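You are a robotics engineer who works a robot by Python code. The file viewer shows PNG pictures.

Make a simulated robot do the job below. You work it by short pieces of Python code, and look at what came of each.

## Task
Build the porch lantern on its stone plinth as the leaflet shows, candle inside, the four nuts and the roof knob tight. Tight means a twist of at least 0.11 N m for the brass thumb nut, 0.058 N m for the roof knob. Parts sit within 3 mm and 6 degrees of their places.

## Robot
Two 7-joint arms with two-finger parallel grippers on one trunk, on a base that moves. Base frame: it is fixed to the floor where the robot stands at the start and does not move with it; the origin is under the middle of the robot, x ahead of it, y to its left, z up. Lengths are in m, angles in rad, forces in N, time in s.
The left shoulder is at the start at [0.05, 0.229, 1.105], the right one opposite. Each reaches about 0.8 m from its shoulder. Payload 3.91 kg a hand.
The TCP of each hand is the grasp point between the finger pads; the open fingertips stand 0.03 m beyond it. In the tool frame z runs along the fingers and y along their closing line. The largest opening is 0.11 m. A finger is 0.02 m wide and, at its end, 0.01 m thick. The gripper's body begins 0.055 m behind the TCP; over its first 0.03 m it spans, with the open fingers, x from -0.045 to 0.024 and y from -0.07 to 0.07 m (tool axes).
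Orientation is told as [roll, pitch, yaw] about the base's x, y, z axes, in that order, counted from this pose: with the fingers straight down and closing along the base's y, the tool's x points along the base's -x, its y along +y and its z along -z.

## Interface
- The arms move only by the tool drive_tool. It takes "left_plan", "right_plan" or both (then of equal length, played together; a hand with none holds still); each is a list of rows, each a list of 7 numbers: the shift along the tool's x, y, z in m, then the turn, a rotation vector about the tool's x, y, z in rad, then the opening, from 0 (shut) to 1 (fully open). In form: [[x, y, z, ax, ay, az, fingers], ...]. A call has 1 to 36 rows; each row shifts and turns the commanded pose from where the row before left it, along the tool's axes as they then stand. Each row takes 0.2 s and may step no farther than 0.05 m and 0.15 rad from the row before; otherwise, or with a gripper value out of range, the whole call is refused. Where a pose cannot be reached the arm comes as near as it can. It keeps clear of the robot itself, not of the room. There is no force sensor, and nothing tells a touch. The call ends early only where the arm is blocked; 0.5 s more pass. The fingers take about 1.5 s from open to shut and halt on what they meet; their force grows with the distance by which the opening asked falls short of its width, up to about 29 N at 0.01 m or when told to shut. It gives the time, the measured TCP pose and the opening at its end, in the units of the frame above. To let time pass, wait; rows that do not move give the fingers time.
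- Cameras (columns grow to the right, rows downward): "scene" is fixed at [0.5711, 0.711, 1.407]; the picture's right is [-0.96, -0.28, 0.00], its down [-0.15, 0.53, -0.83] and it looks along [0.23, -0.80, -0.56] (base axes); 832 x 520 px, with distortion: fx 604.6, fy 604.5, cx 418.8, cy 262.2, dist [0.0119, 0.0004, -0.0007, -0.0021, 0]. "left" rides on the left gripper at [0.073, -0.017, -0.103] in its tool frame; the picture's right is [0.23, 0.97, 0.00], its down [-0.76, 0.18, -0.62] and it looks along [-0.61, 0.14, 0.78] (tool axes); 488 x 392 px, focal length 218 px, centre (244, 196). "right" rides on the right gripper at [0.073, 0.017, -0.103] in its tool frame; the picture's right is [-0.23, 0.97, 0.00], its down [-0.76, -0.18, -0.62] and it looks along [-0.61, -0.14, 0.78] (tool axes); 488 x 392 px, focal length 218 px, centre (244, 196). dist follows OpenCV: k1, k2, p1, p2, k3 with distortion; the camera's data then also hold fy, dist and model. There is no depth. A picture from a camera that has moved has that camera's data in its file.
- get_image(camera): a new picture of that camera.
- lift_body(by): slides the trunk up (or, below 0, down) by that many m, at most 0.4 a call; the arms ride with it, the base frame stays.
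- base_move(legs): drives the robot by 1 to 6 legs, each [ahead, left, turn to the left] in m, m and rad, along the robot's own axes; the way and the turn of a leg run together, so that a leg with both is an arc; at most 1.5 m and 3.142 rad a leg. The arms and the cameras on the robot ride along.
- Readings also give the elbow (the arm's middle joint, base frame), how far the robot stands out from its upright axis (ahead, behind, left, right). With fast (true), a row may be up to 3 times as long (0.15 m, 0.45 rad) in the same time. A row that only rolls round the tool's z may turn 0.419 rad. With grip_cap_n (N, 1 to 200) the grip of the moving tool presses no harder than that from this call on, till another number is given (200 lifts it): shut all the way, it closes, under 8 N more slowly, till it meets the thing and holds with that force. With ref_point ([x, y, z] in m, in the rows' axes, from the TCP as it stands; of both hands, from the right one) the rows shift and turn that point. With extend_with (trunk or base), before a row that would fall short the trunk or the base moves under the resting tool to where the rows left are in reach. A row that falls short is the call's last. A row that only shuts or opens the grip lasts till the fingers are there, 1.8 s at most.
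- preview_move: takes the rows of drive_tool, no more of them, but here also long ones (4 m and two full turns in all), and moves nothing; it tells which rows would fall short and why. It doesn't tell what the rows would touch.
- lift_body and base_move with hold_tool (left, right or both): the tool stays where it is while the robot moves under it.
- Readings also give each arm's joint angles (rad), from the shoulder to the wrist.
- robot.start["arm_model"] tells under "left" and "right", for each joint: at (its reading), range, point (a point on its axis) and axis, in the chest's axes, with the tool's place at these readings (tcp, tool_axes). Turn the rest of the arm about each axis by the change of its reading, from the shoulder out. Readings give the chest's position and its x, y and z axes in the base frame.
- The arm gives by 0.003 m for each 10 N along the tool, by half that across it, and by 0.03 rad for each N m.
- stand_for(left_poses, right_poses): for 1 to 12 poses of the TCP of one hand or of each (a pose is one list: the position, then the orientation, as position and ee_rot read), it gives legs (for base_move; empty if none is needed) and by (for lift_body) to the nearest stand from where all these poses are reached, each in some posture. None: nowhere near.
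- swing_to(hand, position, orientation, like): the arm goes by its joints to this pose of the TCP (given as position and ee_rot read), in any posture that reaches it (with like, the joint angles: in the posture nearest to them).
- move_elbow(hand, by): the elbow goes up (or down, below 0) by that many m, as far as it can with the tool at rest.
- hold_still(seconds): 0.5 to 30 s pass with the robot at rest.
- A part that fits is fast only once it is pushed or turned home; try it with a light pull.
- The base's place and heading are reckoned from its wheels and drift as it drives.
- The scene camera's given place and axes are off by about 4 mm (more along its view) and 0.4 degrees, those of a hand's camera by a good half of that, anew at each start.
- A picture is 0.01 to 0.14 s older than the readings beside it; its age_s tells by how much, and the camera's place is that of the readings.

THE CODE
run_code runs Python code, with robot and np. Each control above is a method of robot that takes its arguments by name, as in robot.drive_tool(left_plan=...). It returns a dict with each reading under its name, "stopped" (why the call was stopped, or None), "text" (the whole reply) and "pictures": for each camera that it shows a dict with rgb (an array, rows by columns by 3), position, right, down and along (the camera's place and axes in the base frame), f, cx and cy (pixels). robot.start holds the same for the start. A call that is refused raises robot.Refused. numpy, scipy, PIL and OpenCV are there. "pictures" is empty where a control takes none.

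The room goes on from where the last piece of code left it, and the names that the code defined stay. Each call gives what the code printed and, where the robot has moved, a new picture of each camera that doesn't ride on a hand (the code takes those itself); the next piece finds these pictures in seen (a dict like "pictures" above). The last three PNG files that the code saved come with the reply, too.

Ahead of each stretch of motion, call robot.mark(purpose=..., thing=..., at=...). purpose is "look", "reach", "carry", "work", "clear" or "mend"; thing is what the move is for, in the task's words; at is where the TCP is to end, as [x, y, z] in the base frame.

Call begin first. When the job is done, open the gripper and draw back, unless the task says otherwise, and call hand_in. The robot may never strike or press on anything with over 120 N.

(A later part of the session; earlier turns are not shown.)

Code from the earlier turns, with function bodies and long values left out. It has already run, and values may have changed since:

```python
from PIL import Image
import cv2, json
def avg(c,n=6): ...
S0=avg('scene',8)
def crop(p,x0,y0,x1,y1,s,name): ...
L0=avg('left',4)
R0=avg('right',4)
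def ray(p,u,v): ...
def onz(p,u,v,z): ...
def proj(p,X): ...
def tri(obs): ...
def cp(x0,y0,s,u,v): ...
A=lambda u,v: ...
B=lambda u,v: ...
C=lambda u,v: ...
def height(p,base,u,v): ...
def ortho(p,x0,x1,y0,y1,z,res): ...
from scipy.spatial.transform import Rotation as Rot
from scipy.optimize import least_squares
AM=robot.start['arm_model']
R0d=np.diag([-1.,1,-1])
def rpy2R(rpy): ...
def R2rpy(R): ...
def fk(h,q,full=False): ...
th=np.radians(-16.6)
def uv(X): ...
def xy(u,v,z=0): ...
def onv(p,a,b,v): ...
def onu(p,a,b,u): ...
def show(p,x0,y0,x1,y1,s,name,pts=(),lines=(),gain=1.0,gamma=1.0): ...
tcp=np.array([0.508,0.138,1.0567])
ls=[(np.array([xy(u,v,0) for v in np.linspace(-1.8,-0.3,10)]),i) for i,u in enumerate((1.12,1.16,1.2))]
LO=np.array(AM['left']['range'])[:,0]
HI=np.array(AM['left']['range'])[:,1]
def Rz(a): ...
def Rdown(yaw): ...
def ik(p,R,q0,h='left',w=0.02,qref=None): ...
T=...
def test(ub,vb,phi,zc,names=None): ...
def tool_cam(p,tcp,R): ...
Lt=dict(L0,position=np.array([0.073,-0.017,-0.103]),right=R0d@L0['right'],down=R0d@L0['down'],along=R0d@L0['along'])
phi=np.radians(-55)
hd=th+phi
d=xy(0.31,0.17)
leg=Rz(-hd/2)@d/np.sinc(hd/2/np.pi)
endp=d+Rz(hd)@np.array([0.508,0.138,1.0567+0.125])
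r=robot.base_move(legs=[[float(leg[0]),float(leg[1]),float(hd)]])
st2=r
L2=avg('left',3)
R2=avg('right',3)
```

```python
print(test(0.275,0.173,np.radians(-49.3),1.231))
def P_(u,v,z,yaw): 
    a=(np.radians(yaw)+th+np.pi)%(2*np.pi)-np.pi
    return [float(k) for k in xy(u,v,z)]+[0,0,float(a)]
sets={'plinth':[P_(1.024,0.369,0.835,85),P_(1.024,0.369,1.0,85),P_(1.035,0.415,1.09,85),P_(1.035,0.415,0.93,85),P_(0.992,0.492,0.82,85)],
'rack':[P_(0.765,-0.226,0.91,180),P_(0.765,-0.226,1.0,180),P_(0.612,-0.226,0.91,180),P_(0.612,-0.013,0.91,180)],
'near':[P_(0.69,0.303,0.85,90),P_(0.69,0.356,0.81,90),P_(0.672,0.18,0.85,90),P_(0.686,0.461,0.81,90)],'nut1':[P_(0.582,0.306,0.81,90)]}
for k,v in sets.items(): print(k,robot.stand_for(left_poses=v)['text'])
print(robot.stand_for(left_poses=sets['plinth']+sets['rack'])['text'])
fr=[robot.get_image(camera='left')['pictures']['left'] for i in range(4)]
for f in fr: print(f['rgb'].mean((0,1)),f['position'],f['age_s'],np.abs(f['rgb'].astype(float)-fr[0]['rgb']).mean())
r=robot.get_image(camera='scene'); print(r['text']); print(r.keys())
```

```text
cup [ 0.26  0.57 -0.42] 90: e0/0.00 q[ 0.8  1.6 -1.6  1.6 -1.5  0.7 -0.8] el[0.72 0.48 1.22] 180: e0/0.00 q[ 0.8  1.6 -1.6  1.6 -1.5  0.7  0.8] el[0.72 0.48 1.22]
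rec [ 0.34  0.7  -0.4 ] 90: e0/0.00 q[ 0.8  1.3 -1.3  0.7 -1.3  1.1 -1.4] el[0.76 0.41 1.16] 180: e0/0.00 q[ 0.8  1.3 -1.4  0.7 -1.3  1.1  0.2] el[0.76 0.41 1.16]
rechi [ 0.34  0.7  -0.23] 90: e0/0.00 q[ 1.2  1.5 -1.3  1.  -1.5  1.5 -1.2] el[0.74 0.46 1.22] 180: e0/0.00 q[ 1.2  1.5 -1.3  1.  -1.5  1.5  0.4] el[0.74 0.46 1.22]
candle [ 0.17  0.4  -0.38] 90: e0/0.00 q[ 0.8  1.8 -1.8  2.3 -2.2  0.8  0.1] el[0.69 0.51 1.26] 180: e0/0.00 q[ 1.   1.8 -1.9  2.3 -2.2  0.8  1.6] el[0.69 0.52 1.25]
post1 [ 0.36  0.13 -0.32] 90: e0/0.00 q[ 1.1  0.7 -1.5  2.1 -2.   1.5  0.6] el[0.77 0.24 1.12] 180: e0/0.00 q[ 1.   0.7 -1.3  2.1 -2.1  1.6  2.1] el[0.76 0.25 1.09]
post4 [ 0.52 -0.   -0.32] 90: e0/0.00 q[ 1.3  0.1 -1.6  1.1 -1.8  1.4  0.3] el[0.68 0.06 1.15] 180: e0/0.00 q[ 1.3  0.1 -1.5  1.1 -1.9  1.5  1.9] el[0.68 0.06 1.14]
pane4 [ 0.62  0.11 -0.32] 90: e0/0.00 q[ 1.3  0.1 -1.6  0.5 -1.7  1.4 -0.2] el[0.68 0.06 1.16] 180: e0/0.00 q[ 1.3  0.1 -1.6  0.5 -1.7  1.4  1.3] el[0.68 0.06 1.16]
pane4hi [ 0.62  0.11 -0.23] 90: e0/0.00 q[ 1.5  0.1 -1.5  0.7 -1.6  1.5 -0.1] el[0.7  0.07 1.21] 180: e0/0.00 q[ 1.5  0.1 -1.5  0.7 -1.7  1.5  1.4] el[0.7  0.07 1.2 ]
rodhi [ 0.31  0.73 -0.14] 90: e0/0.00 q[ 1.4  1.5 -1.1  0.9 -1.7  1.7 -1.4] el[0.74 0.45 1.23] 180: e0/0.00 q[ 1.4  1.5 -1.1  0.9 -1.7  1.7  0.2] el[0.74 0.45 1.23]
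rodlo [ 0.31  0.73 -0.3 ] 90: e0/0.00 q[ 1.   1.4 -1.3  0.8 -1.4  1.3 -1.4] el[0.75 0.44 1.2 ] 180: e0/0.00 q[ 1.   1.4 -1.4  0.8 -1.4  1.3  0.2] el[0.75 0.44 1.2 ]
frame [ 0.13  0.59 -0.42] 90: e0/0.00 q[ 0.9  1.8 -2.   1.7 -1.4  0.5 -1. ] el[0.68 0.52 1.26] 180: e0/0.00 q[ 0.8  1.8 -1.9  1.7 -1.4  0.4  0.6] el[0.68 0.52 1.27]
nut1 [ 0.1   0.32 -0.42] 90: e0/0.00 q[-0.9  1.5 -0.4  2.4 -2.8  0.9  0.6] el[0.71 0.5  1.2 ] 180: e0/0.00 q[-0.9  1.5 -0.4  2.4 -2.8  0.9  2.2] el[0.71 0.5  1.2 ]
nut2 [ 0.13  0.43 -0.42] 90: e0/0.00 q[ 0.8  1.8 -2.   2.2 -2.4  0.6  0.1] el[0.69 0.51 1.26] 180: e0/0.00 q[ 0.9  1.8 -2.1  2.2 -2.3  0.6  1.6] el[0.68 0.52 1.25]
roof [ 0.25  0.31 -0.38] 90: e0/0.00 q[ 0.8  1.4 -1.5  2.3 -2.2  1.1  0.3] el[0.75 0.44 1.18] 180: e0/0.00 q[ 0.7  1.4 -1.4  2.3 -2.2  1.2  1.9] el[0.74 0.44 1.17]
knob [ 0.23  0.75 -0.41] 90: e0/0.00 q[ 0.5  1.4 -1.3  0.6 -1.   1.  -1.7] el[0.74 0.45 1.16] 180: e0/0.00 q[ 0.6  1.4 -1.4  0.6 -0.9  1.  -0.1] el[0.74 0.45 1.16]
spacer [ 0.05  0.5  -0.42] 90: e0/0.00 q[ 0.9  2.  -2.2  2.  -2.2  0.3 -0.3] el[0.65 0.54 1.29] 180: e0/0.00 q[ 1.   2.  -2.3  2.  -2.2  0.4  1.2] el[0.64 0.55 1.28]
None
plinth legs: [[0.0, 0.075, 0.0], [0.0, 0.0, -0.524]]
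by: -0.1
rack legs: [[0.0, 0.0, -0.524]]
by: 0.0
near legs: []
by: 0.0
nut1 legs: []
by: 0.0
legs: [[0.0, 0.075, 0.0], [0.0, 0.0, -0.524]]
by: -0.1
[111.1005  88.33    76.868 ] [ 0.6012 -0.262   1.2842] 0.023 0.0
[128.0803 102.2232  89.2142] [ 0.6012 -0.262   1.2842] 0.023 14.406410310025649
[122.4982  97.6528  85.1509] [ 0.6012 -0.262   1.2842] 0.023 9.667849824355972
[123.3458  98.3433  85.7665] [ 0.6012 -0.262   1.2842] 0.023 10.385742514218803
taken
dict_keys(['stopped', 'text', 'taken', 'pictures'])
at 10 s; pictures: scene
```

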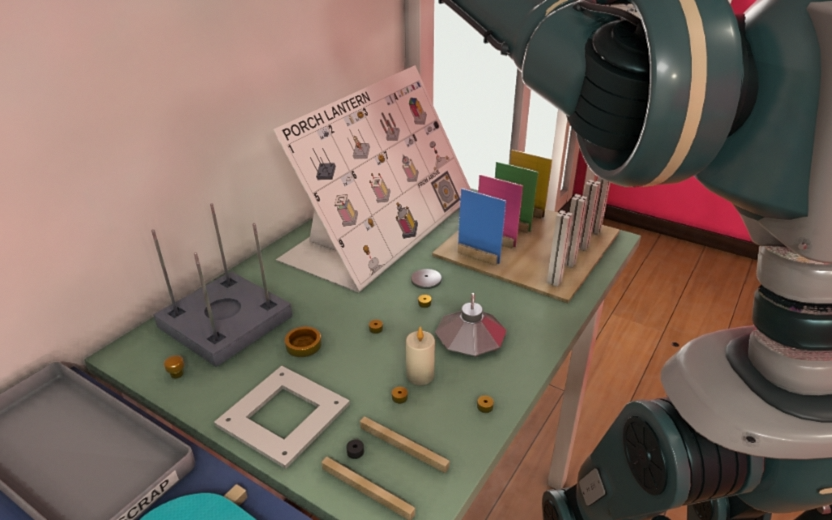

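```python
from scipy.interpolate import PchipInterpolator
from scipy.spatial.transform import Slerp
# my working frame: table-aligned (u,v,z), tied to the odometry at this stand
BASE=dict(p=np.array([0.3128,0.0877,0.]),hd=-1.150)
Tw=Rz(-th)   # base frame -> table frame
def fkw(r,h='left'):
    p,R=fk(h,np.array(r[h+'_joint angles']))
    zc=0.780-r['trunk travel left (down, up)'][0]
    Rb=Rz(BASE['hd']); ca=np.array(r['chest axes'])
    tilt=Rot.from_rotvec(np.cross([0,0,1],ca[:,2] if abs(ca[0,1]-Rb[0,1])<abs(ca[1,0]-Rb[0,1]) else ca[2])).as_matrix()
    return Tw@(BASE['p']+[0,0,zc]+tilt@Rb@p),Tw@tilt@Rb@R
def readw(r,h='left'): return Tw@np.array(r[h+'_position']),Tw@rpy2R(r[h+'_ee_rot'])
def ypr(R): return np.degrees(R2rpy(R))
print(fkw(st2)[0],ypr(fkw(st2)[1]),readw(st2)[0],ypr(readw(st2)[1]))
CMD=dict(p=fkw(st2)[0],R=fkw(st2)[1],g=1.0,yaw=ypr(fkw(st2)[1])[2])
LOG=[]; last=st2
def Ry(yaw,tilt=(0,0)): return Rot.from_rotvec(np.radians([tilt[0],tilt[1],0])).as_matrix()@Rdown(np.radians(yaw))
def cur_tilt(): return np.degrees(Rot.from_matrix(CMD['R']@Rdown(np.radians(CMD['yaw'])).T).as_rotvec()[:2])
def rows_from(poses):
    p,R=CMD['p'],CMD['R']; rows=[]
    for (q,S,g,yw) in poses:
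        rows.append([float(k) for k in np.r_[R.T@(q-p),Rot.from_matrix(R.T@S).as_rotvec(),g]]); p,R=q,S
    return rows
def path(wps,v=0.04,w=0.135,ease=True,nmin=1):
    """wps: dicts with p,yaw,g(opening in m),tilt ; smooth monotone spline through them"""
    K=[np.r_[CMD['p'],CMD['yaw'],cur_tilt(),CMD['g']]]; vs=[]
    for d in wps:
        k=K[-1].copy()
        if 'p' in d: k[:3]=d['p']
        if 'dp' in d: k[:3]+=d['dp']
        if 'yaw' in d: k[3]=d['yaw']
        if 'tilt' in d: k[4:6]=d['tilt']
        if 'g' in d: k[6]=min(1,d['g']/0.11)
        K.append(k); vs.append(d.get('v',v))
    K=np.array(K); D=np.diff(K,axis=0)
    seg=np.maximum.reduce([np.linalg.norm(D[:,:3],axis=1)/np.array(vs),np.radians(np.linalg.norm(D[:,3:6],axis=1))/w,np.abs(D[:,6])*5,np.full(len(D),0.05)])
    s=np.r_[0,np.cumsum(seg)]; f=PchipInterpolator(s,K) if len(K)>2 else (lambda t:K[0]+np.outer(t/s[-1],K[1]-K[0]))
    n=max(nmin,int(np.ceil(s[-1]))+(1 if ease and s[-1]>2 else 0))
    while True:
        wt=np.ones(n)
        if ease and n>3: wt[0]=0.55; wt[-1]=0.45
        t=np.cumsum(wt)/wt.sum()*s[-1]; Q=f(t)
        poses=[(k[:3].copy(),Ry(k[3],k[4:6]),float(np.clip(k[6],0,1)),k[3]) for k in Q]
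        r=np.array(rows_from(poses))
        if np.linalg.norm(r[:,:3],axis=1).max()<0.0495 and np.linalg.norm(r[:,3:6],axis=1).max()<0.149: return poses
        n+=1
def run(poses,cap=None,quiet=False):
    global last
    for i in range(0,len(poses),36):
        ch=poses[i:i+36]; kw={} if cap is None else dict(grip_cap_n=cap)
        r=robot.drive_tool(left_plan=rows_from(ch),**kw); last=r
        CMD.update(p=ch[-1][0].copy(),R=ch[-1][1],g=ch[-1][2],yaw=ch[-1][3])
        p,R=fkw(r); LOG.append(dict(cmd=dict(CMD),r={k:v for k,v in r.items() if k!='pictures'}))
        if r['stopped'] or 'short' in r['text']:
            print('!!!',r['text']); raise RuntimeError('stopped')
    if not quiet: status()
    return r
def status():
    p,R=fkw(last); pr,Rr=readw(last)
    print(f"t{last['clock']} cmd",CMD['p'],f"yaw {CMD['yaw']:.1f} | fk-cmd mm",np.round((p-CMD['p'])*1000,1),'rot',np.round(np.degrees(Rot.from_matrix(R@CMD['R'].T).as_rotvec()),2),'| read-cmd',np.round((pr-CMD['p'])*1000,1),'| grip',last['left_grip_width'],'zc',round(0.78-last['trunk travel left (down, up)'][0],3),'q',np.round(last['left_joint angles'],2))
def go(*wps,cap=None,quiet=False,**kw): return run(path(list(wps),**kw),cap,quiet)
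def mark(purpose,thing,p): robot.mark(purpose=purpose,thing=thing,at=[float(k) for k in Tw.T@np.array(p,float)])
def preview(lst):
    poses=[(np.array(k[:3],float),Ry(k[3]),CMD['g'],k[3]) for k in lst]
    print(robot.preview_move(left_plan=rows_from(poses))['text'])
preview([(0.877,0.345,1.0,85),(0.877,0.345,0.812,85),(0.877,0.345,1.0,85),(1.024,0.369,1.0,85),(1.024,0.369,0.835,85),(0.98,0.369,0.835,85),(0.98,0.369,1.0,85),(0.69,0.303,0.95,85),(0.69,0.303,0.85,85),(0.69,0.303,1.0,85)])
preview([(0.765,-0.226,1.0,90),(0.765,-0.226,1.0,180),(0.765,-0.226,0.92,180),(0.765,-0.226,1.0,180),(0.85,0.3,1.1,130),(1.035,0.415,1.1,85),(1.035,0.415,0.92,85),(1.035,0.415,1.0,85),(0.992,0.492,1.0,85),(0.992,0.492,0.82,85)])
```

```text
[ 0.7105 -0.1219  1.1806] [  0.0342   0.0098 -49.3268] [ 0.7099 -0.1222  1.1807] [ -0.0573  -0.1146 -49.2329]
left hand would fall short: row 10 (row 10: joint 4 at its end (1 is at the shoulder); short by 0.051 m and 0.0 rad; the last pose is in reach with the trunk moved by 0.05 m; with extend_with the robot looks for a place from which the rows are in reach)
every row is in reach
at 10 s; pictures: scene
```

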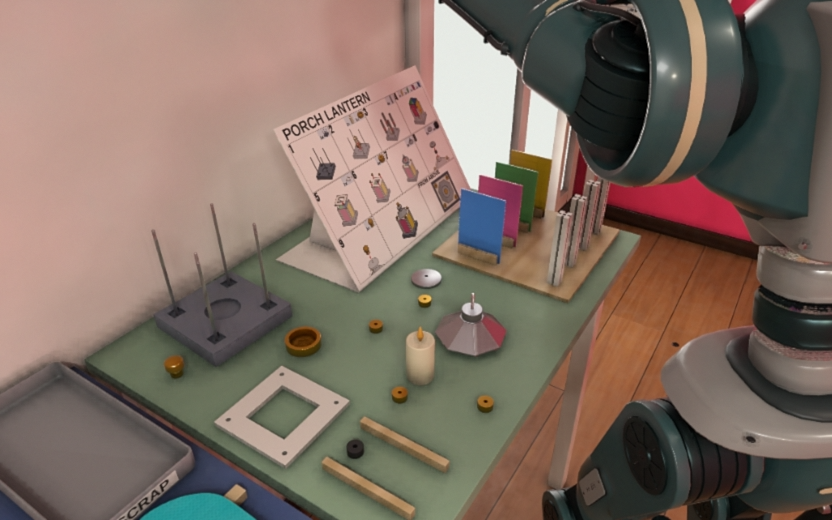

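```python
def tw(p):
    q=dict(p)
    for k in ('position','right','down','along'): q[k]=Tw@np.array(p[k])
    return q
def grab(c,n=3):
    ps=[robot.get_image(camera=c)['pictures'][c] for i in range(n)]
    p=tw(ps[-1]); p['rgb']=np.mean([q['rgb'].astype(np.float32) for q in ps],0); return p
IM={}
def snap(name,scene=True,n=3):
    p=grab('left',n); p['tp'],p['tR']=fkw(last); p['cmd']=dict(CMD); p['rep']={k:p[k].copy() for k in ('position','right','down','along')}; p['grip']=last['left_grip_width']
    IM[name]=p
    if scene: IM[name+'_s']=grab('scene',n)
    return p
snap('rack0'); IM['rack0_r']=grab('right'); IM['S0']=tw(S0)
mark('reach','candle cup',(0.877,0.345,0.812))
ps=path([dict(p=(0.80,0.13,1.10),yaw=30),dict(p=(0.877,0.345,0.97),yaw=85.5,g=0.085)])
print(len(ps)); k=len(ps)*6//10
run(ps[:k]); snap('mid1')
run(ps[k:]); snap('cup0')
show(IM['mid1'],0,0,488,260,3,'a.png'); show(IM['cup0'],0,0,488,260,3,'b.png')
```

```text
19
t12.6 cmd [0.7996 0.1289 1.1004] yaw 29.7 | fk-cmd mm [ 0.6  0.6 -0.3] rot [0.21 0.03 0.12] | read-cmd [ 0.5 -0.4  1.3] | grip 0.1099 zc 1.231 q [ 1.86  1.38 -1.7   2.01 -1.45  1.7  -1.13]
t14.8 cmd [0.877 0.345 0.97 ] yaw 85.5 | fk-cmd mm [-1.1  1.6  0.3] rot [-0.2   0.22  0.  ] | read-cmd [-2.3  0.6  1.1] | grip 0.0848 zc 1.231 q [ 1.73  1.91 -1.9   1.82 -1.66  1.41 -0.86]
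at 15 s; pictures: scene, a.png, b.png
```

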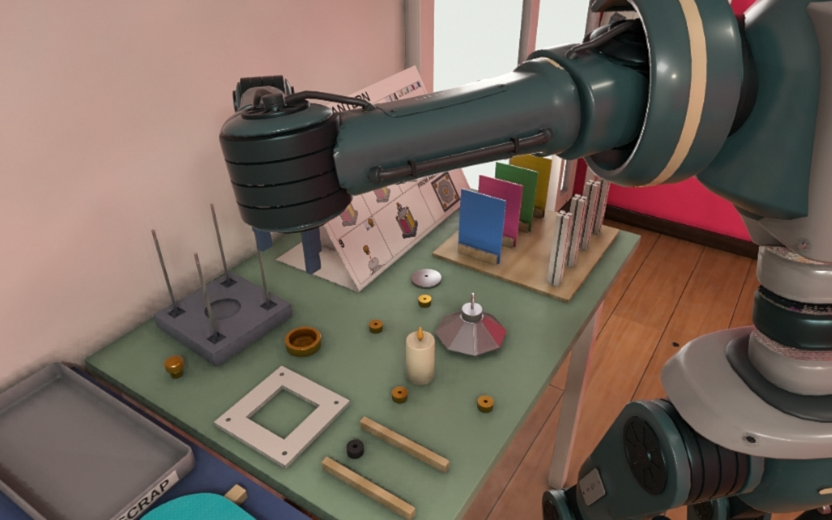

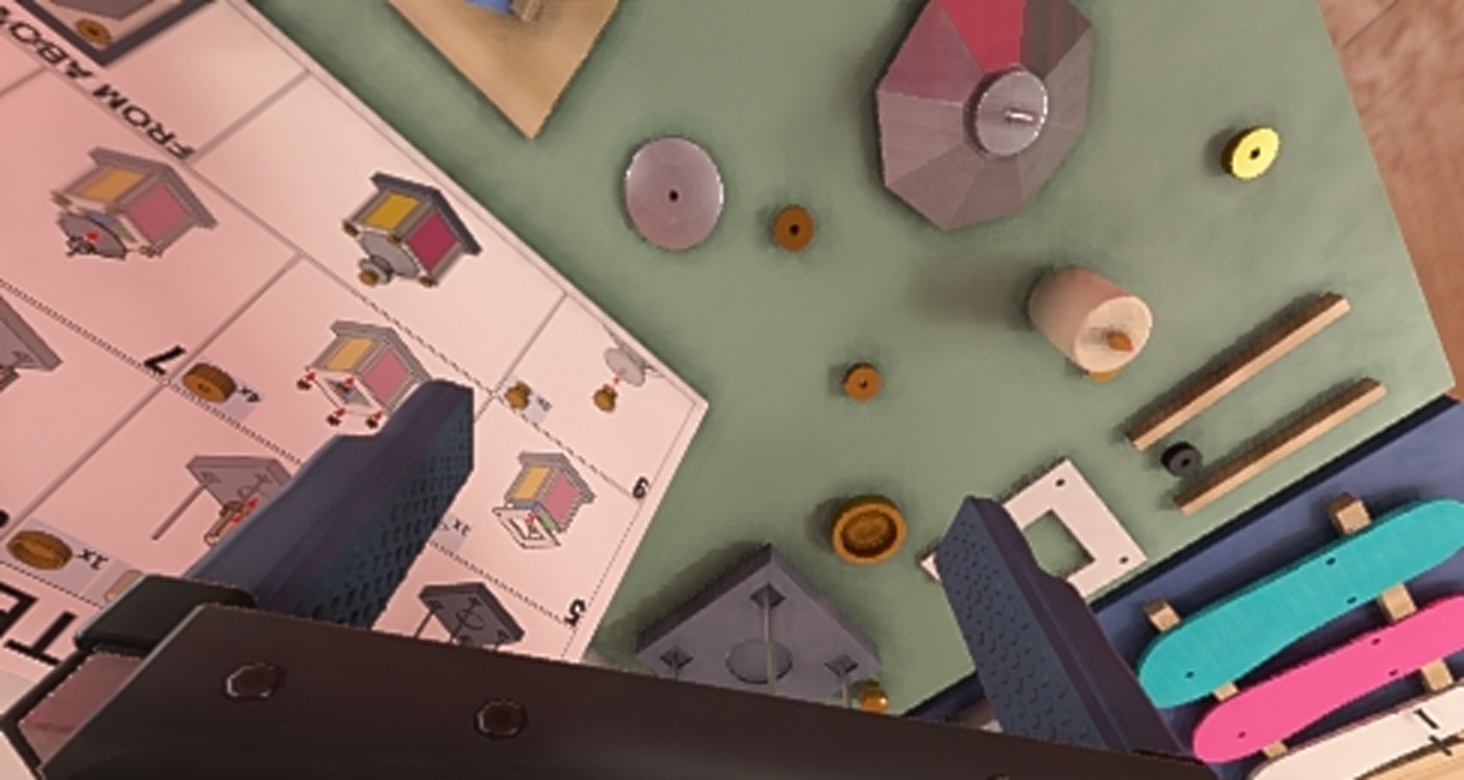

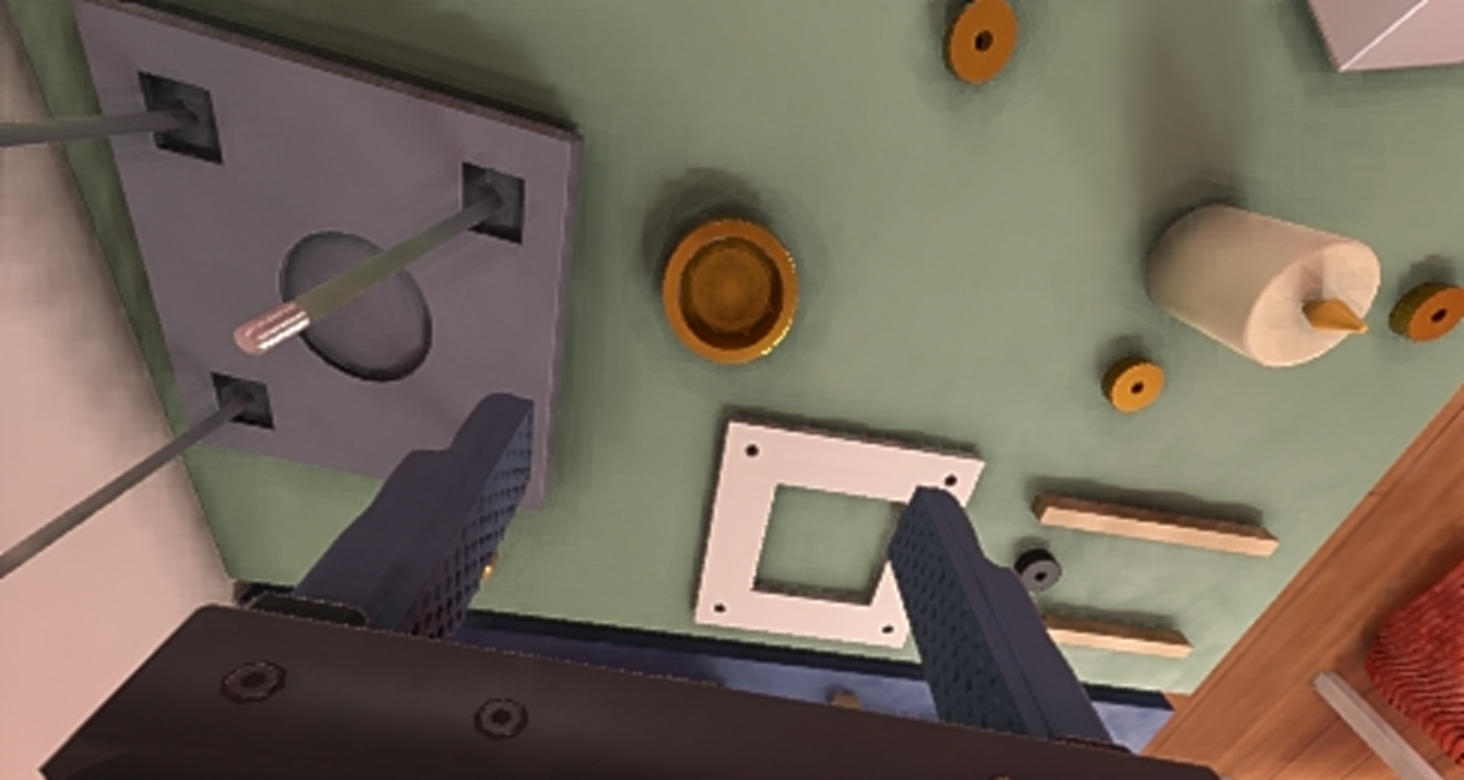

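```python
def gray(p): return p['rgb'].astype(np.float32)@np.array([0.45,0.4,0.15],np.float32)
def dark(p,u,v,r=3.5):
    g=gray(p); s=8
    for it in range(3):
        ys,xs=np.mgrid[-r:r+.01:1/s,-r:r+.01:1/s]
        a=cv2.remap(g,(xs+u).astype(np.float32),(ys+v).astype(np.float32),cv2.INTER_CUBIC)
        rr=np.hypot(xs,ys); bg=np.median(a[(rr>r*0.8)&(rr<r)]); mn=a[rr<r*0.8].min()
        w=np.clip((bg-a)/(bg-mn)-0.3,0,0.4)*(rr<r)
        u,v=u+(w*xs).sum()/w.sum(),v+(w*ys).sum()/w.sum()
    return (u,v)
s3=lambda u,v:((u+.5)/3-.5,(v+.5)/3-.5); s2=lambda u,v:((u+.5)/2-.5,(v+.5)/2-.5)
OBS=[]
def add(view,name,uv_,r=None,sig=0.3):
    if r: 
        n=dark(IM[view],*uv_,r)
        if np.hypot(n[0]-uv_[0],n[1]-uv_[1])>1.2: print('moved',view,name,uv_,n)
        uv_=n
    OBS.append((view,name,np.array(uv_,float),sig))
for n,q in dict(n4=(733,342),n3=(391,517),n2=(558,996),n1=(1159,1059),cap=(745,181)).items(): add('S0',n,B(*q),3.2)
for n,q in dict(f1=(563,748),f2=(672,804),f3=(569,906),f4=(456,839)).items(): add('S0',n,s2(*q),4)
add('S0','sp',s2(710,892),2.8,0.5)
add('S0','leaf',s2(719,582),None,0.7); add('S0','board1',C(88,862),None,0.7); add('S0','pl_fr',A(908,685),None,0.7); add('S0','pl_fl',A(440,982),None,0.7)
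add('S0','post1',C(1010,592),None,0.7); add('S0','post2',C(1117,475),None,0.7);add('S0','post3',C(1212,370),None,0.7)
add('S0','blue_b',C(290,413),None,0.7); add('S0','blue_f',C(600,493),None,0.7);add('S0','pink_b',C(417,317),None,0.7); add('S0','pink_f',C(720,390),None,0.7)
add('S0','green_b',C(533,226),None,0.7); add('S0','green_f',C(826,295),None,0.7);add('S0','yel_b',C(641,137),None,0.7); add('S0','yel_f',C(922,208),None,0.7)
add('S0','sFR',A(771,690),None,0.5);add('S0','sBR',A(532,556),None,0.5);add('S0','sBL',A(220,735),None,0.5);add('S0','sFL',A(459,887),None,0.5)
for n,q in dict(n4=(794,229),n3=(863,383),n1=(1255,153),cap=(673,195),f2=(1060,483),f3=(1125,560)).items(): add('mid1',n,s3(*q),3.5)
add('mid1','sp',s3(1184,463),2.8,0.5); add('mid1','leaf',s3(708,404),None,0.6); add('mid1','board1',s3(532,138),None,0.6); add('mid1','pl_fr',s3(769,549),None,0.7)
for n,q in dict(n3=(983,40),n2=(1137,387),n1=(1438,315),f1=(751,450),f2=(950,480),f3=(887,629),f4=(719,608)).items(): add('cup0',n,s3(*q),4.5)
add('cup0','sp',s3(1039,576),3,0.5)
add('rack0','cap',s3(1104,120),3.5); add('rack0','leaf',s3(1292,133),None,.6); add('rack0','board1',s3(1011,243),None,.7)
add('rack0','post3',s3(544,78),3.2,.4); add('rack0','post4',s3(441,183),2.8,.4)
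for n,q in dict(blue_b=(995,273),blue_f=(928,107),pink_b=(879,350),pink_f=(788,185),green_b=(776,417),green_f=(688,291),yel_b=(688,476),yel_f=(594,365)).items(): add('rack0',n,s3(*q),None,0.8)
show(IM['cup0'],20,0,200,180,7,'a.png',gamma=0.7)
```

```text
moved cup0 f2 (316.3333333333333, 159.66666666666666) (np.float64(315.27178873214484), np.float64(162.1248503589312))
at 15 s; pictures: a.png
```

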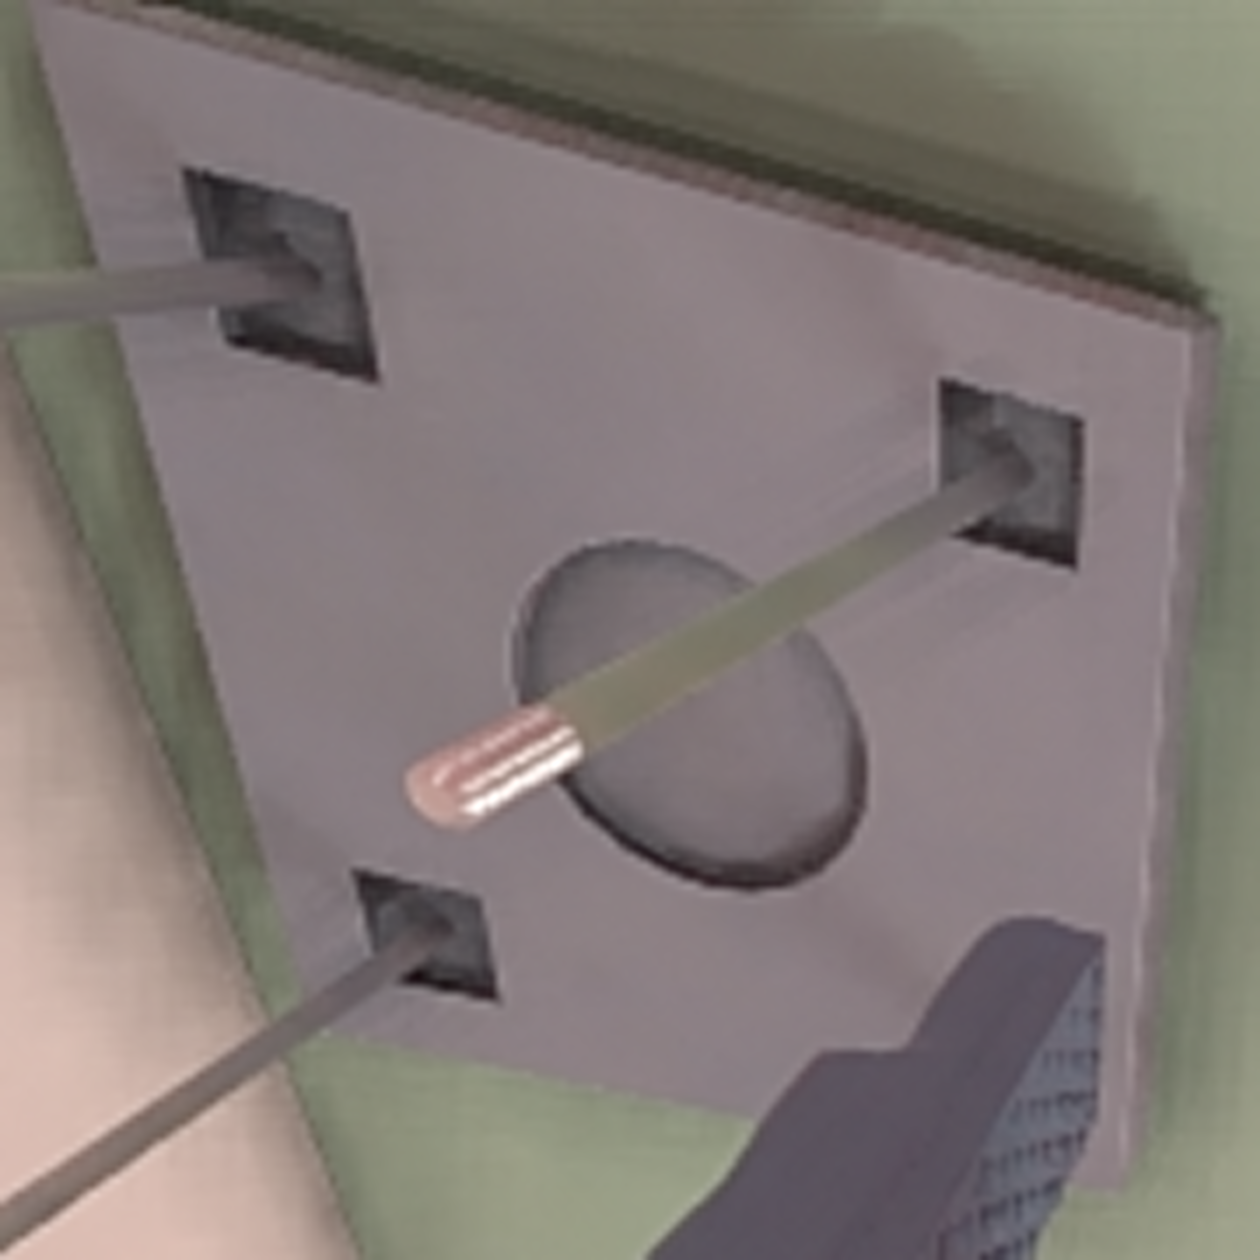

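```python
OBS=[o for o in OBS if not(o[0]=='cup0' and o[1]=='f2')]
add('cup0','f2',s3(950,480),3.0)
def diag(c):
    h=[np.r_[k,1] for k in c]; x=np.cross(np.cross(h[0],h[2]),np.cross(h[1],h[3])); return x[:2]/x[2]
Z=lambda u,v:cp(20,0,7,u,v)
add('cup0','sBR',diag([Z(*k) for k in [(182,167),(349,212),(380,383),(224,341)]]),None,.4)
add('cup0','sFR',diag([Z(*k) for k in [(938,378),(1087,420),(1078,572),(940,533)]]),None,.4)
add('cup0','sBL',diag([Z(*k) for k in [(353,869),(478,895),(499,1001),(383,978)]]),None,.4)
add('cup0','rFR',Z(438,792),None,.7); add('S0','rFR',A(684,205),None,.7)
OBS=[o for o in OBS if o[1] not in('pl_fr','pl_fl')]
# nominal mount
Rc0=np.stack([R0d@L0['right'],R0d@L0['down'],R0d@L0['along']],1); Rc0=Rot.from_matrix(Rc0).as_matrix()
for n in ['rack0','mid1','cup0']:
    p=IM[n]; print(p['tR'].T@(p['rep']['position']-p['tp']), np.degrees(Rot.from_matrix((p['tR']@Rc0).T@np.stack([p['rep'][k] for k in('right','down','along')],1)).as_rotvec()))
pc0=np.array([0.073,-0.017,-0.103])
Ss=IM['S0']; Rs0=Rot.from_matrix(np.stack([Ss['right'],Ss['down'],Ss['along']],1)).as_matrix(); ps0=Ss['position'].copy()
def mk(p,pos,R): 
    q=dict(p); q.update(position=pos,right=R[:,0],down=R[:,1],along=R[:,2]); return q
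rv=lambda w:Rot.from_rotvec(w).as_matrix()
CAL=dict(m=np.zeros(6),s=np.zeros(6))
def handcam(p,m=None,e=np.zeros(6)):
    m=CAL['m'] if m is None else m
    R=rv(e[3:])@p['tR']; q=mk(p,p['tp']+e[:3]+R@(pc0+m[:3]),R@Rc0@rv(m[3:])); q['cx']=243.5;q['cy']=195.5; return q
def toolcam(p,m=None): return handcam(dict(p,tp=np.zeros(3),tR=np.eye(3)),m)
def scenecam(p,s=None):
    s=CAL['s'] if s is None else s
    return mk(p,ps0+s[:3],Rs0@rv(s[3:]))
show(IM['mid1'],130,115,180,175,12,'a.png',gamma=0.6); show(IM['mid1'],300,155,350,215,12,'b.png',gamma=0.6)
a=np.hstack([show(IM['mid1'],130,115,180,175,12,None,gamma=0.6),show(IM['mid1'],300,155,350,215,12,None,gamma=0.6)])
b=np.hstack([show(IM['cup0'],140,120,190,180,12,None,gamma=0.6),show(IM['cup0'],285,150,335,210,12,None,gamma=0.6)])
Image.fromarray(np.vstack([a,b])).save('c.png')
```

```text
[ 0.0711 -0.0173 -0.1036] [ 0.0027  0.046  -0.005 ]
[ 0.0742 -0.018  -0.1051] [-0.0348 -0.1276  0.07  ]
[ 0.0753 -0.0179 -0.1042] [-0.0097 -0.0323  0.146 ]
at 15 s; pictures: a.png, b.png, c.png
```

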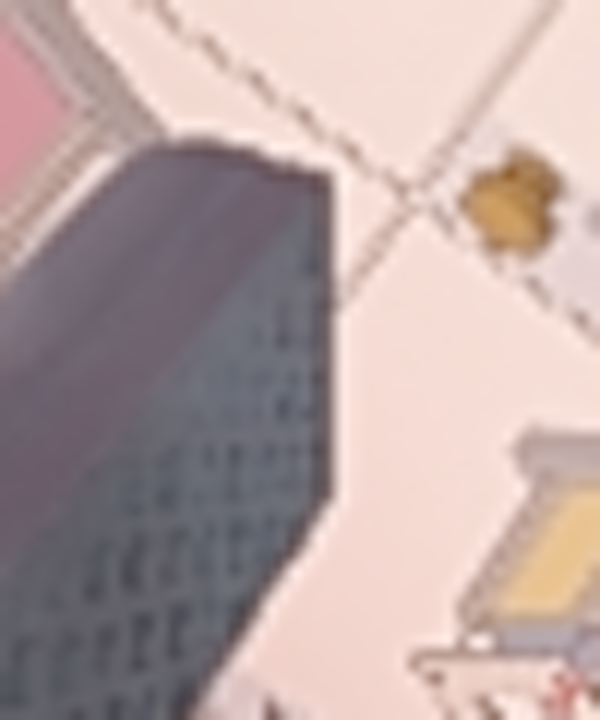

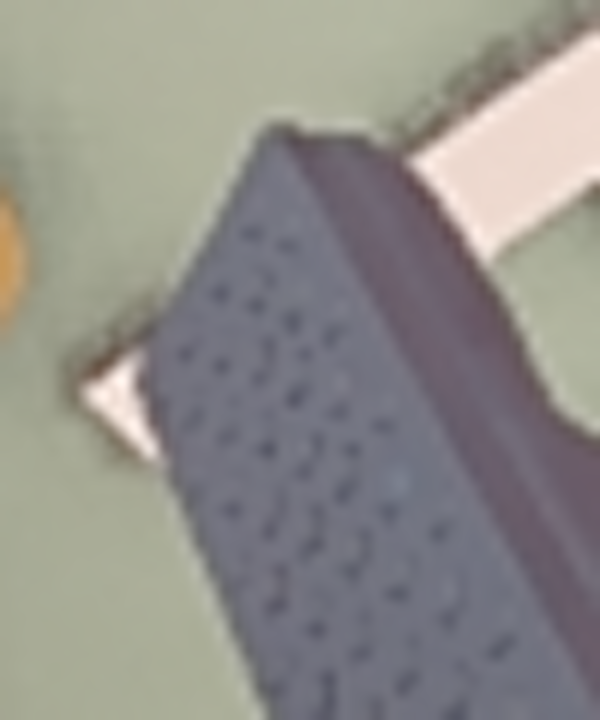

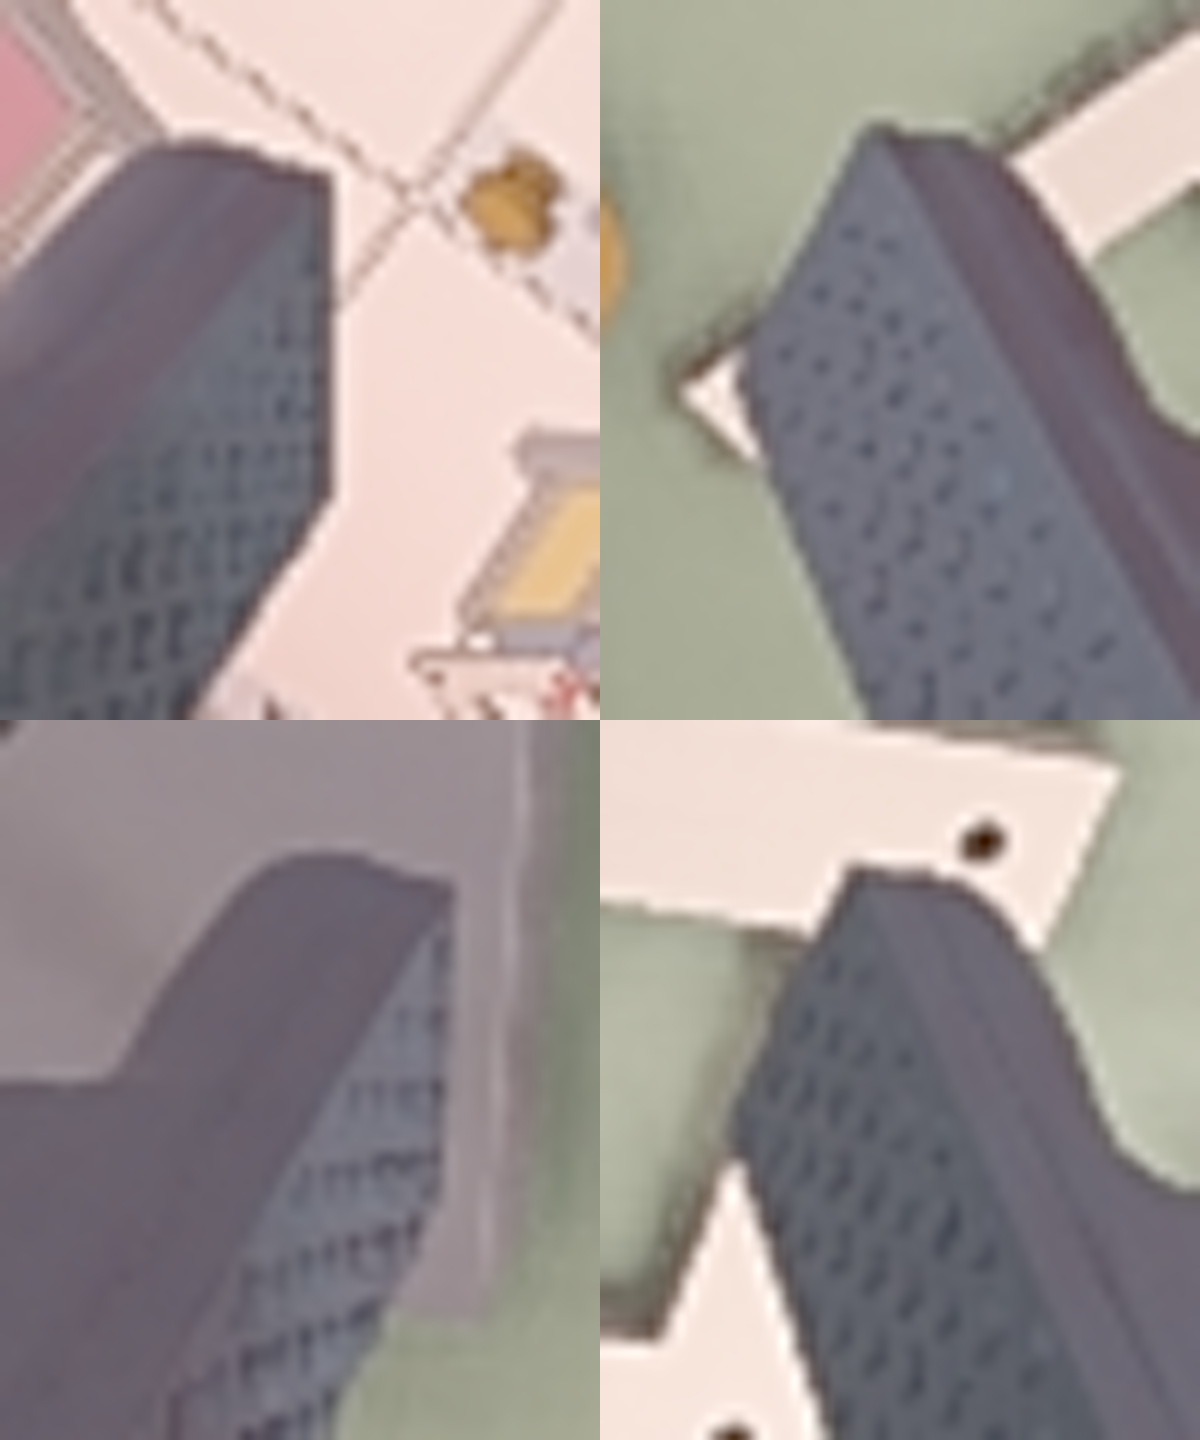

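```python
FT=[((1,-1,0.11),cp(130,115,12,333,175)),((-1,-1,0.11),cp(130,115,12,334,500)),((1,1,0.11),cp(300,155,12,272,120)),((-1,1,0.11),cp(300,155,12,135,365)),
((1,-1,0.0848),cp(140,120,12,456,162)),((-1,-1,0.0848),cp(140,120,12,441,485)),((1,1,0.0848),cp(285,150,12,248,142)),((-1,1,0.0848),cp(285,150,12,130,410))]
PT={}; VE={}
def isscene(v): return v=='S0' or v.endswith('_s')
def cam(v,e=True):
    return scenecam(IM[v]) if isscene(v) else handcam(IM[v],e=VE.get(v,np.zeros(6)) if e else np.zeros(6))
def BA(verbose=True):
    from collections import Counter
    cnt=Counter(o[1] for o in OBS); names=[n for n in cnt if cnt[n]>1]
    views=sorted({o[0] for o in OBS if not isscene(o[0])})
    X0=[tri([(cam(o[0]),*o[2]) for o in OBS if o[1]==n])[0] for n in names]
    x0=np.r_[CAL['m'],CAL['s'],0.009,0.03,0,np.zeros(6*len(views)),np.ravel(X0)]
    byv={v:[o for o in OBS if o[0]==v and o[1] in names] for v in {o[0] for o in OBS}}
    byv={v:o for v,o in byv.items() if o}
    def res(x,out=False):
        m,s=x[:6],x[6:12]; xt,zt,dw=x[12:15]; E=x[15:15+6*len(views)].reshape(-1,6); X=x[15+6*len(views):].reshape(-1,3)
        r=[m[:3]/0.0025,m[3:]/0.005,s[:3]/0.01,s[3:]/0.012,[(zt-0.03)/0.0007,dw/0.0005],(E/np.array([.0004,.0004,.0005,.0009,.0009,.0009])).ravel()]
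        tc=toolcam(IM['mid1'],m); rr=np.array([proj(tc,[a*xt,b*(w+dw)/2,zt])-q for (a,b,w),q in FT]); r.append(rr.ravel()/0.4)
        if out: print('fingers',np.round(rr,1).tolist())
        for v,os_ in byv.items():
            c=scenecam(IM[v],s) if isscene(v) else handcam(IM[v],m,E[views.index(v)])
            d=np.atleast_2d(proj(c,X[[names.index(o[1]) for o in os_]]))-np.array([o[2] for o in os_])
            r.append((d/np.array([[o[3]] for o in os_])).ravel())
            if out: print(v,'rms %.2f'%np.sqrt((d**2).mean()),[(o[1],np.round(k,1).tolist()) for o,k in zip(os_,d) if np.abs(k).max()>0.7])
        return np.concatenate(r)
    s=least_squares(res,x0,x_scale=1e-3,loss='soft_l1',f_scale=2.0); x=s.x
    CAL['m']=x[:6];CAL['s']=x[6:12]; sd=np.sqrt(np.diag(np.linalg.inv(s.jac.T@s.jac)))
    for i,v in enumerate(views): VE[v]=x[15+6*i:21+6*i]
    X=x[15+6*len(views):].reshape(-1,3); SD=sd[15+6*len(views):].reshape(-1,3)
    for n,k in zip(names,X): PT[n]=k
    print('mount mm/mrad',np.round(x[:6]*1000,1),'sd',np.round(sd[:6]*1000,1)); print('scene',np.round(x[6:12]*1000,1),'tip',x[12:15])
    if verbose:
        res(x,True)
        for v in views: print(v,np.round(VE[v]*1000,1))
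        for n,k,e in zip(names,X,SD): print(n,k,np.round(e*1000,1))
BA()
```

```text
mount mm/mrad [-1.5  2.   1.3  7.5 -0.2 -0.4] sd [0.6 0.4 1.  2.3 2.2 1.5]
scene [ 3.7  0.  -8.5  3.8  6.5  8. ] tip [0.0095 0.0299 0.0007]
fingers [[-0.2, -0.2], [0.0, -0.3], [0.1, 0.2], [0.0, 1.6], [0.3, 0.4], [0.2, -0.2], [0.0, -0.3], [-0.5, -0.3]]
rack0 rms 0.43 [('board1', [-0.1, -0.8]), ('pink_f', [1.6, 0.9])]
cup0 rms 0.05 []
S0 rms 0.49 [('pink_f', [3.3, 0.3])]
mid1 rms 0.10 []
cup0 [ 0.1 -0.  -0.   0.  -0.2 -0. ]
mid1 [-0.  -0.1  0.1 -0.   0.1  0.2]
rack0 [-0.1  0.1 -0.   0.1  0.2  0.1]
n4 [0.7723 0.155  0.7876] [0.6 0.6 1.8]
n3 [0.8032 0.2527 0.788 ] [0.5 0.5 1.6]
n2 [0.6891 0.3553 0.7875] [0.7 0.7 1.6]
n1 [0.5809 0.3076 0.7875] [0.8 0.6 1.6]
cap [0.8063 0.0949 0.786 ] [0.7 0.6 1.9]
f1 [0.8539 0.4127 0.7846] [0.6 0.9 1.7]
f2 [0.7538 0.414  0.7843] [0.7 0.8 1.7]
f3 [0.7553 0.5141 0.7839] [0.8 1.1 1.8]
f4 [0.8554 0.5127 0.7842] [0.8 1.2 1.8]
sp [0.6857 0.4614 0.7874] [0.9 1.  1.8]
leaf [0.8834 0.1894 0.7821] [1.1 0.9 2.1]
board1 [0.8373 0.0234 0.7846] [1.2 0.9 2.6]
post3 [ 0.6057 -0.1447  0.9199] [0.8 1.  2.8]
blue_b [ 0.8003 -0.0145  0.9117] [1.3 1.1 2.3]
blue_f [ 0.7143 -0.0128  0.9139] [1.  1.  2.2]
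pink_b [ 0.7998 -0.0826  0.9113] [1.4 1.4 2.6]
pink_f [ 0.705  -0.0792  0.9153] [1.6 1.7 2.7]
green_b [ 0.799  -0.1512  0.9113] [1.7 1.8 3.1]
green_f [ 0.712  -0.1496  0.9126] [1.3 1.6 3. ]
yel_b [ 0.7976 -0.2174  0.9141] [2.  2.5 3.6]
yel_f [ 0.7117 -0.2172  0.9122] [1.5 2.3 3.6]
sFR [0.9625 0.3226 0.8066] [0.9 0.8 2. ]
sBR [1.0619 0.313  0.807 ] [1.5 0.9 2.2]
sBL [1.0714 0.4124 0.8061] [1.4 1.2 2. ]
rFR [0.9628 0.3227 0.9557] [1.1 0.9 1.7]
at 15 s; pictures: none, as the robot has not moved
```

```python
OBS=[o for o in OBS if o[1] not in('pink_f',)]; BA(False)
def circ(c,r,n=48,a0=0,a1=360):
    a=np.radians(np.linspace(a0,a1,n)); return np.array(c)+r*np.stack([np.cos(a),np.sin(a),0*a],1)
def seg(a,b,n=10,m=0.1):
    t=np.linspace(m,1-m,n)[:,None]; return np.array(a)*(1-t)+np.array(b)*t
def sil(c,a,b,r,n=12):
    a=np.array(a,float);b=np.array(b,float); ax=(b-a)/np.linalg.norm(b-a); d=a-c['position']; d=d-ax*(d@ax); D=np.linalg.norm(d); d/=D
    s=np.cross(ax,d); k=r/D; out=[]
    for sg in(1,-1):
        o=r*(sg*s*np.sqrt(1-k*k)-k*d); out.append(seg(a+o,b+o,n,0))
    return out
def edgefit(model,x0,cams,free=None,rng=(3,2,1.5,1.2),prior=None,minG=2.0,verbose=True):
    x=np.array(x0,float); free=list(range(len(x))) if free is None else list(free)
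    for R_ in rng:
        data=[]
        for ci,c in enumerate(cams):
            img=np.sqrt(np.clip(c['rgb'],0,255).astype(np.float32)/255)*255 if c.get('sq') else c['rgb'].astype(np.float32)
            for k,C3 in enumerate(model(x,c,ci)):
                q=proj(c,C3); t=np.gradient(q,axis=0); t/=np.linalg.norm(t,axis=1)[:,None]+1e-9; nrm=np.stack([-t[:,1],t[:,0]],1)
                s=np.arange(-R_-1,R_+1.01,0.125); prof=0
                for o in(-0.7,0,0.7):
                    Pp=(q+o*t)[:,None,:]+s[None,:,None]*nrm[:,None,:]
                    prof=prof+cv2.remap(img,Pp[...,0].astype(np.float32),Pp[...,1].astype(np.float32),cv2.INTER_CUBIC,borderMode=cv2.BORDER_REPLICATE)/3
                G=np.linalg.norm(prof[:,8:]-prof[:,:-8],axis=2); sc=s[4:-4]
                ins=np.abs(sc)<=R_; G=G[:,ins]; sc=sc[ins]; j=G.argmax(1); g=G.max(1)
                ok=(j>0)&(j<len(sc)-1)&(g>minG)&(q[:,0]>2)&(q[:,1]>2)&(q[:,0]<img.shape[1]-3)&(q[:,1]<img.shape[0]-3)
                if 'mask' in c: ok&=~c['mask'][np.clip(q[:,1].round().astype(int),0,img.shape[0]-1),np.clip(q[:,0].round().astype(int),0,img.shape[1]-1)]
                wgt=np.clip(G-0.7*g[:,None],0,None)*(np.abs(sc[None]-sc[j][:,None])<1.0); off=(wgt*sc).sum(1)/(wgt.sum(1)+1e-9)
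                data.append((ci,k,ok,q+off[:,None]*nrm,nrm))
        def res(y,parts=False):
            z=x.copy(); z[free]=y; M=[model(z,c,ci) for ci,c in enumerate(cams)]
            r=[(((proj(cams[ci],M[ci][k])-e)*n).sum(1))[ok] for ci,k,ok,e,n in data]
            if parts: return r
            if prior is not None: r.append(np.array(prior(z))*0.3)
            return np.concatenate(r)
        s_=least_squares(res,x[free],x_scale=1e-3,loss='cauchy',f_scale=0.35); x[free]=s_.x
    if verbose:
        rr=res(x[free],True); out=[]
        for ci in range(len(cams)):
            a=np.concatenate([r for r,d in zip(rr,data) if d[0]==ci]+[np.zeros(0)]); out.append((len(a),round(float(np.median(np.abs(a))),2) if len(a) else None))
        print('fit',np.round(x,4),'n,med',out)
    return x
def fingermask(p):
    tc=toolcam(p); m=np.zeros(p['rgb'].shape[:2],np.uint8); w=p['grip']/2
    from itertools import product
    def box(xs,ys,zs):
        q=proj(tc,list(product(xs,ys,zs))); cv2.fillConvexPoly(m,cv2.convexHull(q.round().astype(np.int32)),1)
    for s in(1,-1):
        box((-.0105,.0105),(s*w,s*(w+.0105)),(0.0305,-0.056)); box((-.011,.011),(s*w,s*(w+.017)),(0.01,-0.056))
    box((-.024,.024),(-.056,.056),(-0.055,-0.085)); m[262:]=1
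    return cv2.dilate(m,np.ones((3,3),np.uint8))>0
def C_(v,e=True):
    c=cam(v,e)
    if not isscene(v): c['mask']=fingermask(IM[v])
    return c
def m_cup(x,c,ci): return [circ(x[:3],x[3]),circ(x[:3],x[4])]
cup=edgefit(m_cup,[0.8725,0.344,0.796,0.0275,0.021],[C_('cup0'),C_('mid1'),C_('S0')])
def sq(c,h,a): return [np.array(c)+Rz(a)@np.array(k)*h for k in[(1,1,0),(-1,1,0),(-1,-1,0),(1,-1,0),(1,1,0)]]
def rodxy(x): return [np.array([x[0],x[1],x[2]])+Rz(x[3])@np.array([a*.05,b*.05,0]) for a,b in[(-1,-1),(1,-1),(1,1),(-1,1)]]  # FR,BR,BL,FL
def m_pl(x,c,ci):
    out=[circ(x[:3],x[4])]
    for r in rodxy(x):
        s=sq(r,x[5],x[3]); out+=[seg(s[i],s[i+1],6,.2) for i in range(4)]
        out+=sil(c,r+[0,0,.02],r+[0,0,.13],x[6],20)
    return out
PL=edgefit(m_pl,[1.017,0.3675,0.806,np.radians(-5.4),0.028,0.0105,0.0025],[C_('cup0'),C_('S0')])
print(np.degrees(PL[3]))
c=C_('cup0'); show(c,20,0,290,180,5,'a.png',lines=m_pl(PL,c,0)+m_cup(cup,c,0),gamma=0.7)
c=C_('S0'); show(c,140,190,340,400,6,'b.png',lines=m_pl(PL,c,0)+m_cup(cup,c,0),gamma=0.7)
```

```text
mount mm/mrad [-1.5  1.9  1.3  7.   0.4 -0.5] sd [0.6 0.4 1.  2.3 2.2 1.5]
scene [ 4.6 -0.6 -8.1  3.1  6.7  6.8] tip [0.0095 0.0299 0.0007]
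fit [0.8745 0.3433 0.7927 0.027  0.0211] n,med [(96, 0.18), (96, 0.21), (96, 0.12)]
fit [ 1.0171  0.3677  0.806  -0.0942  0.0277  0.0105  0.0023] n,med [(202, 0.12), (290, 0.1)]
-5.39853540035546
at 15 s; pictures: a.png, b.png
```

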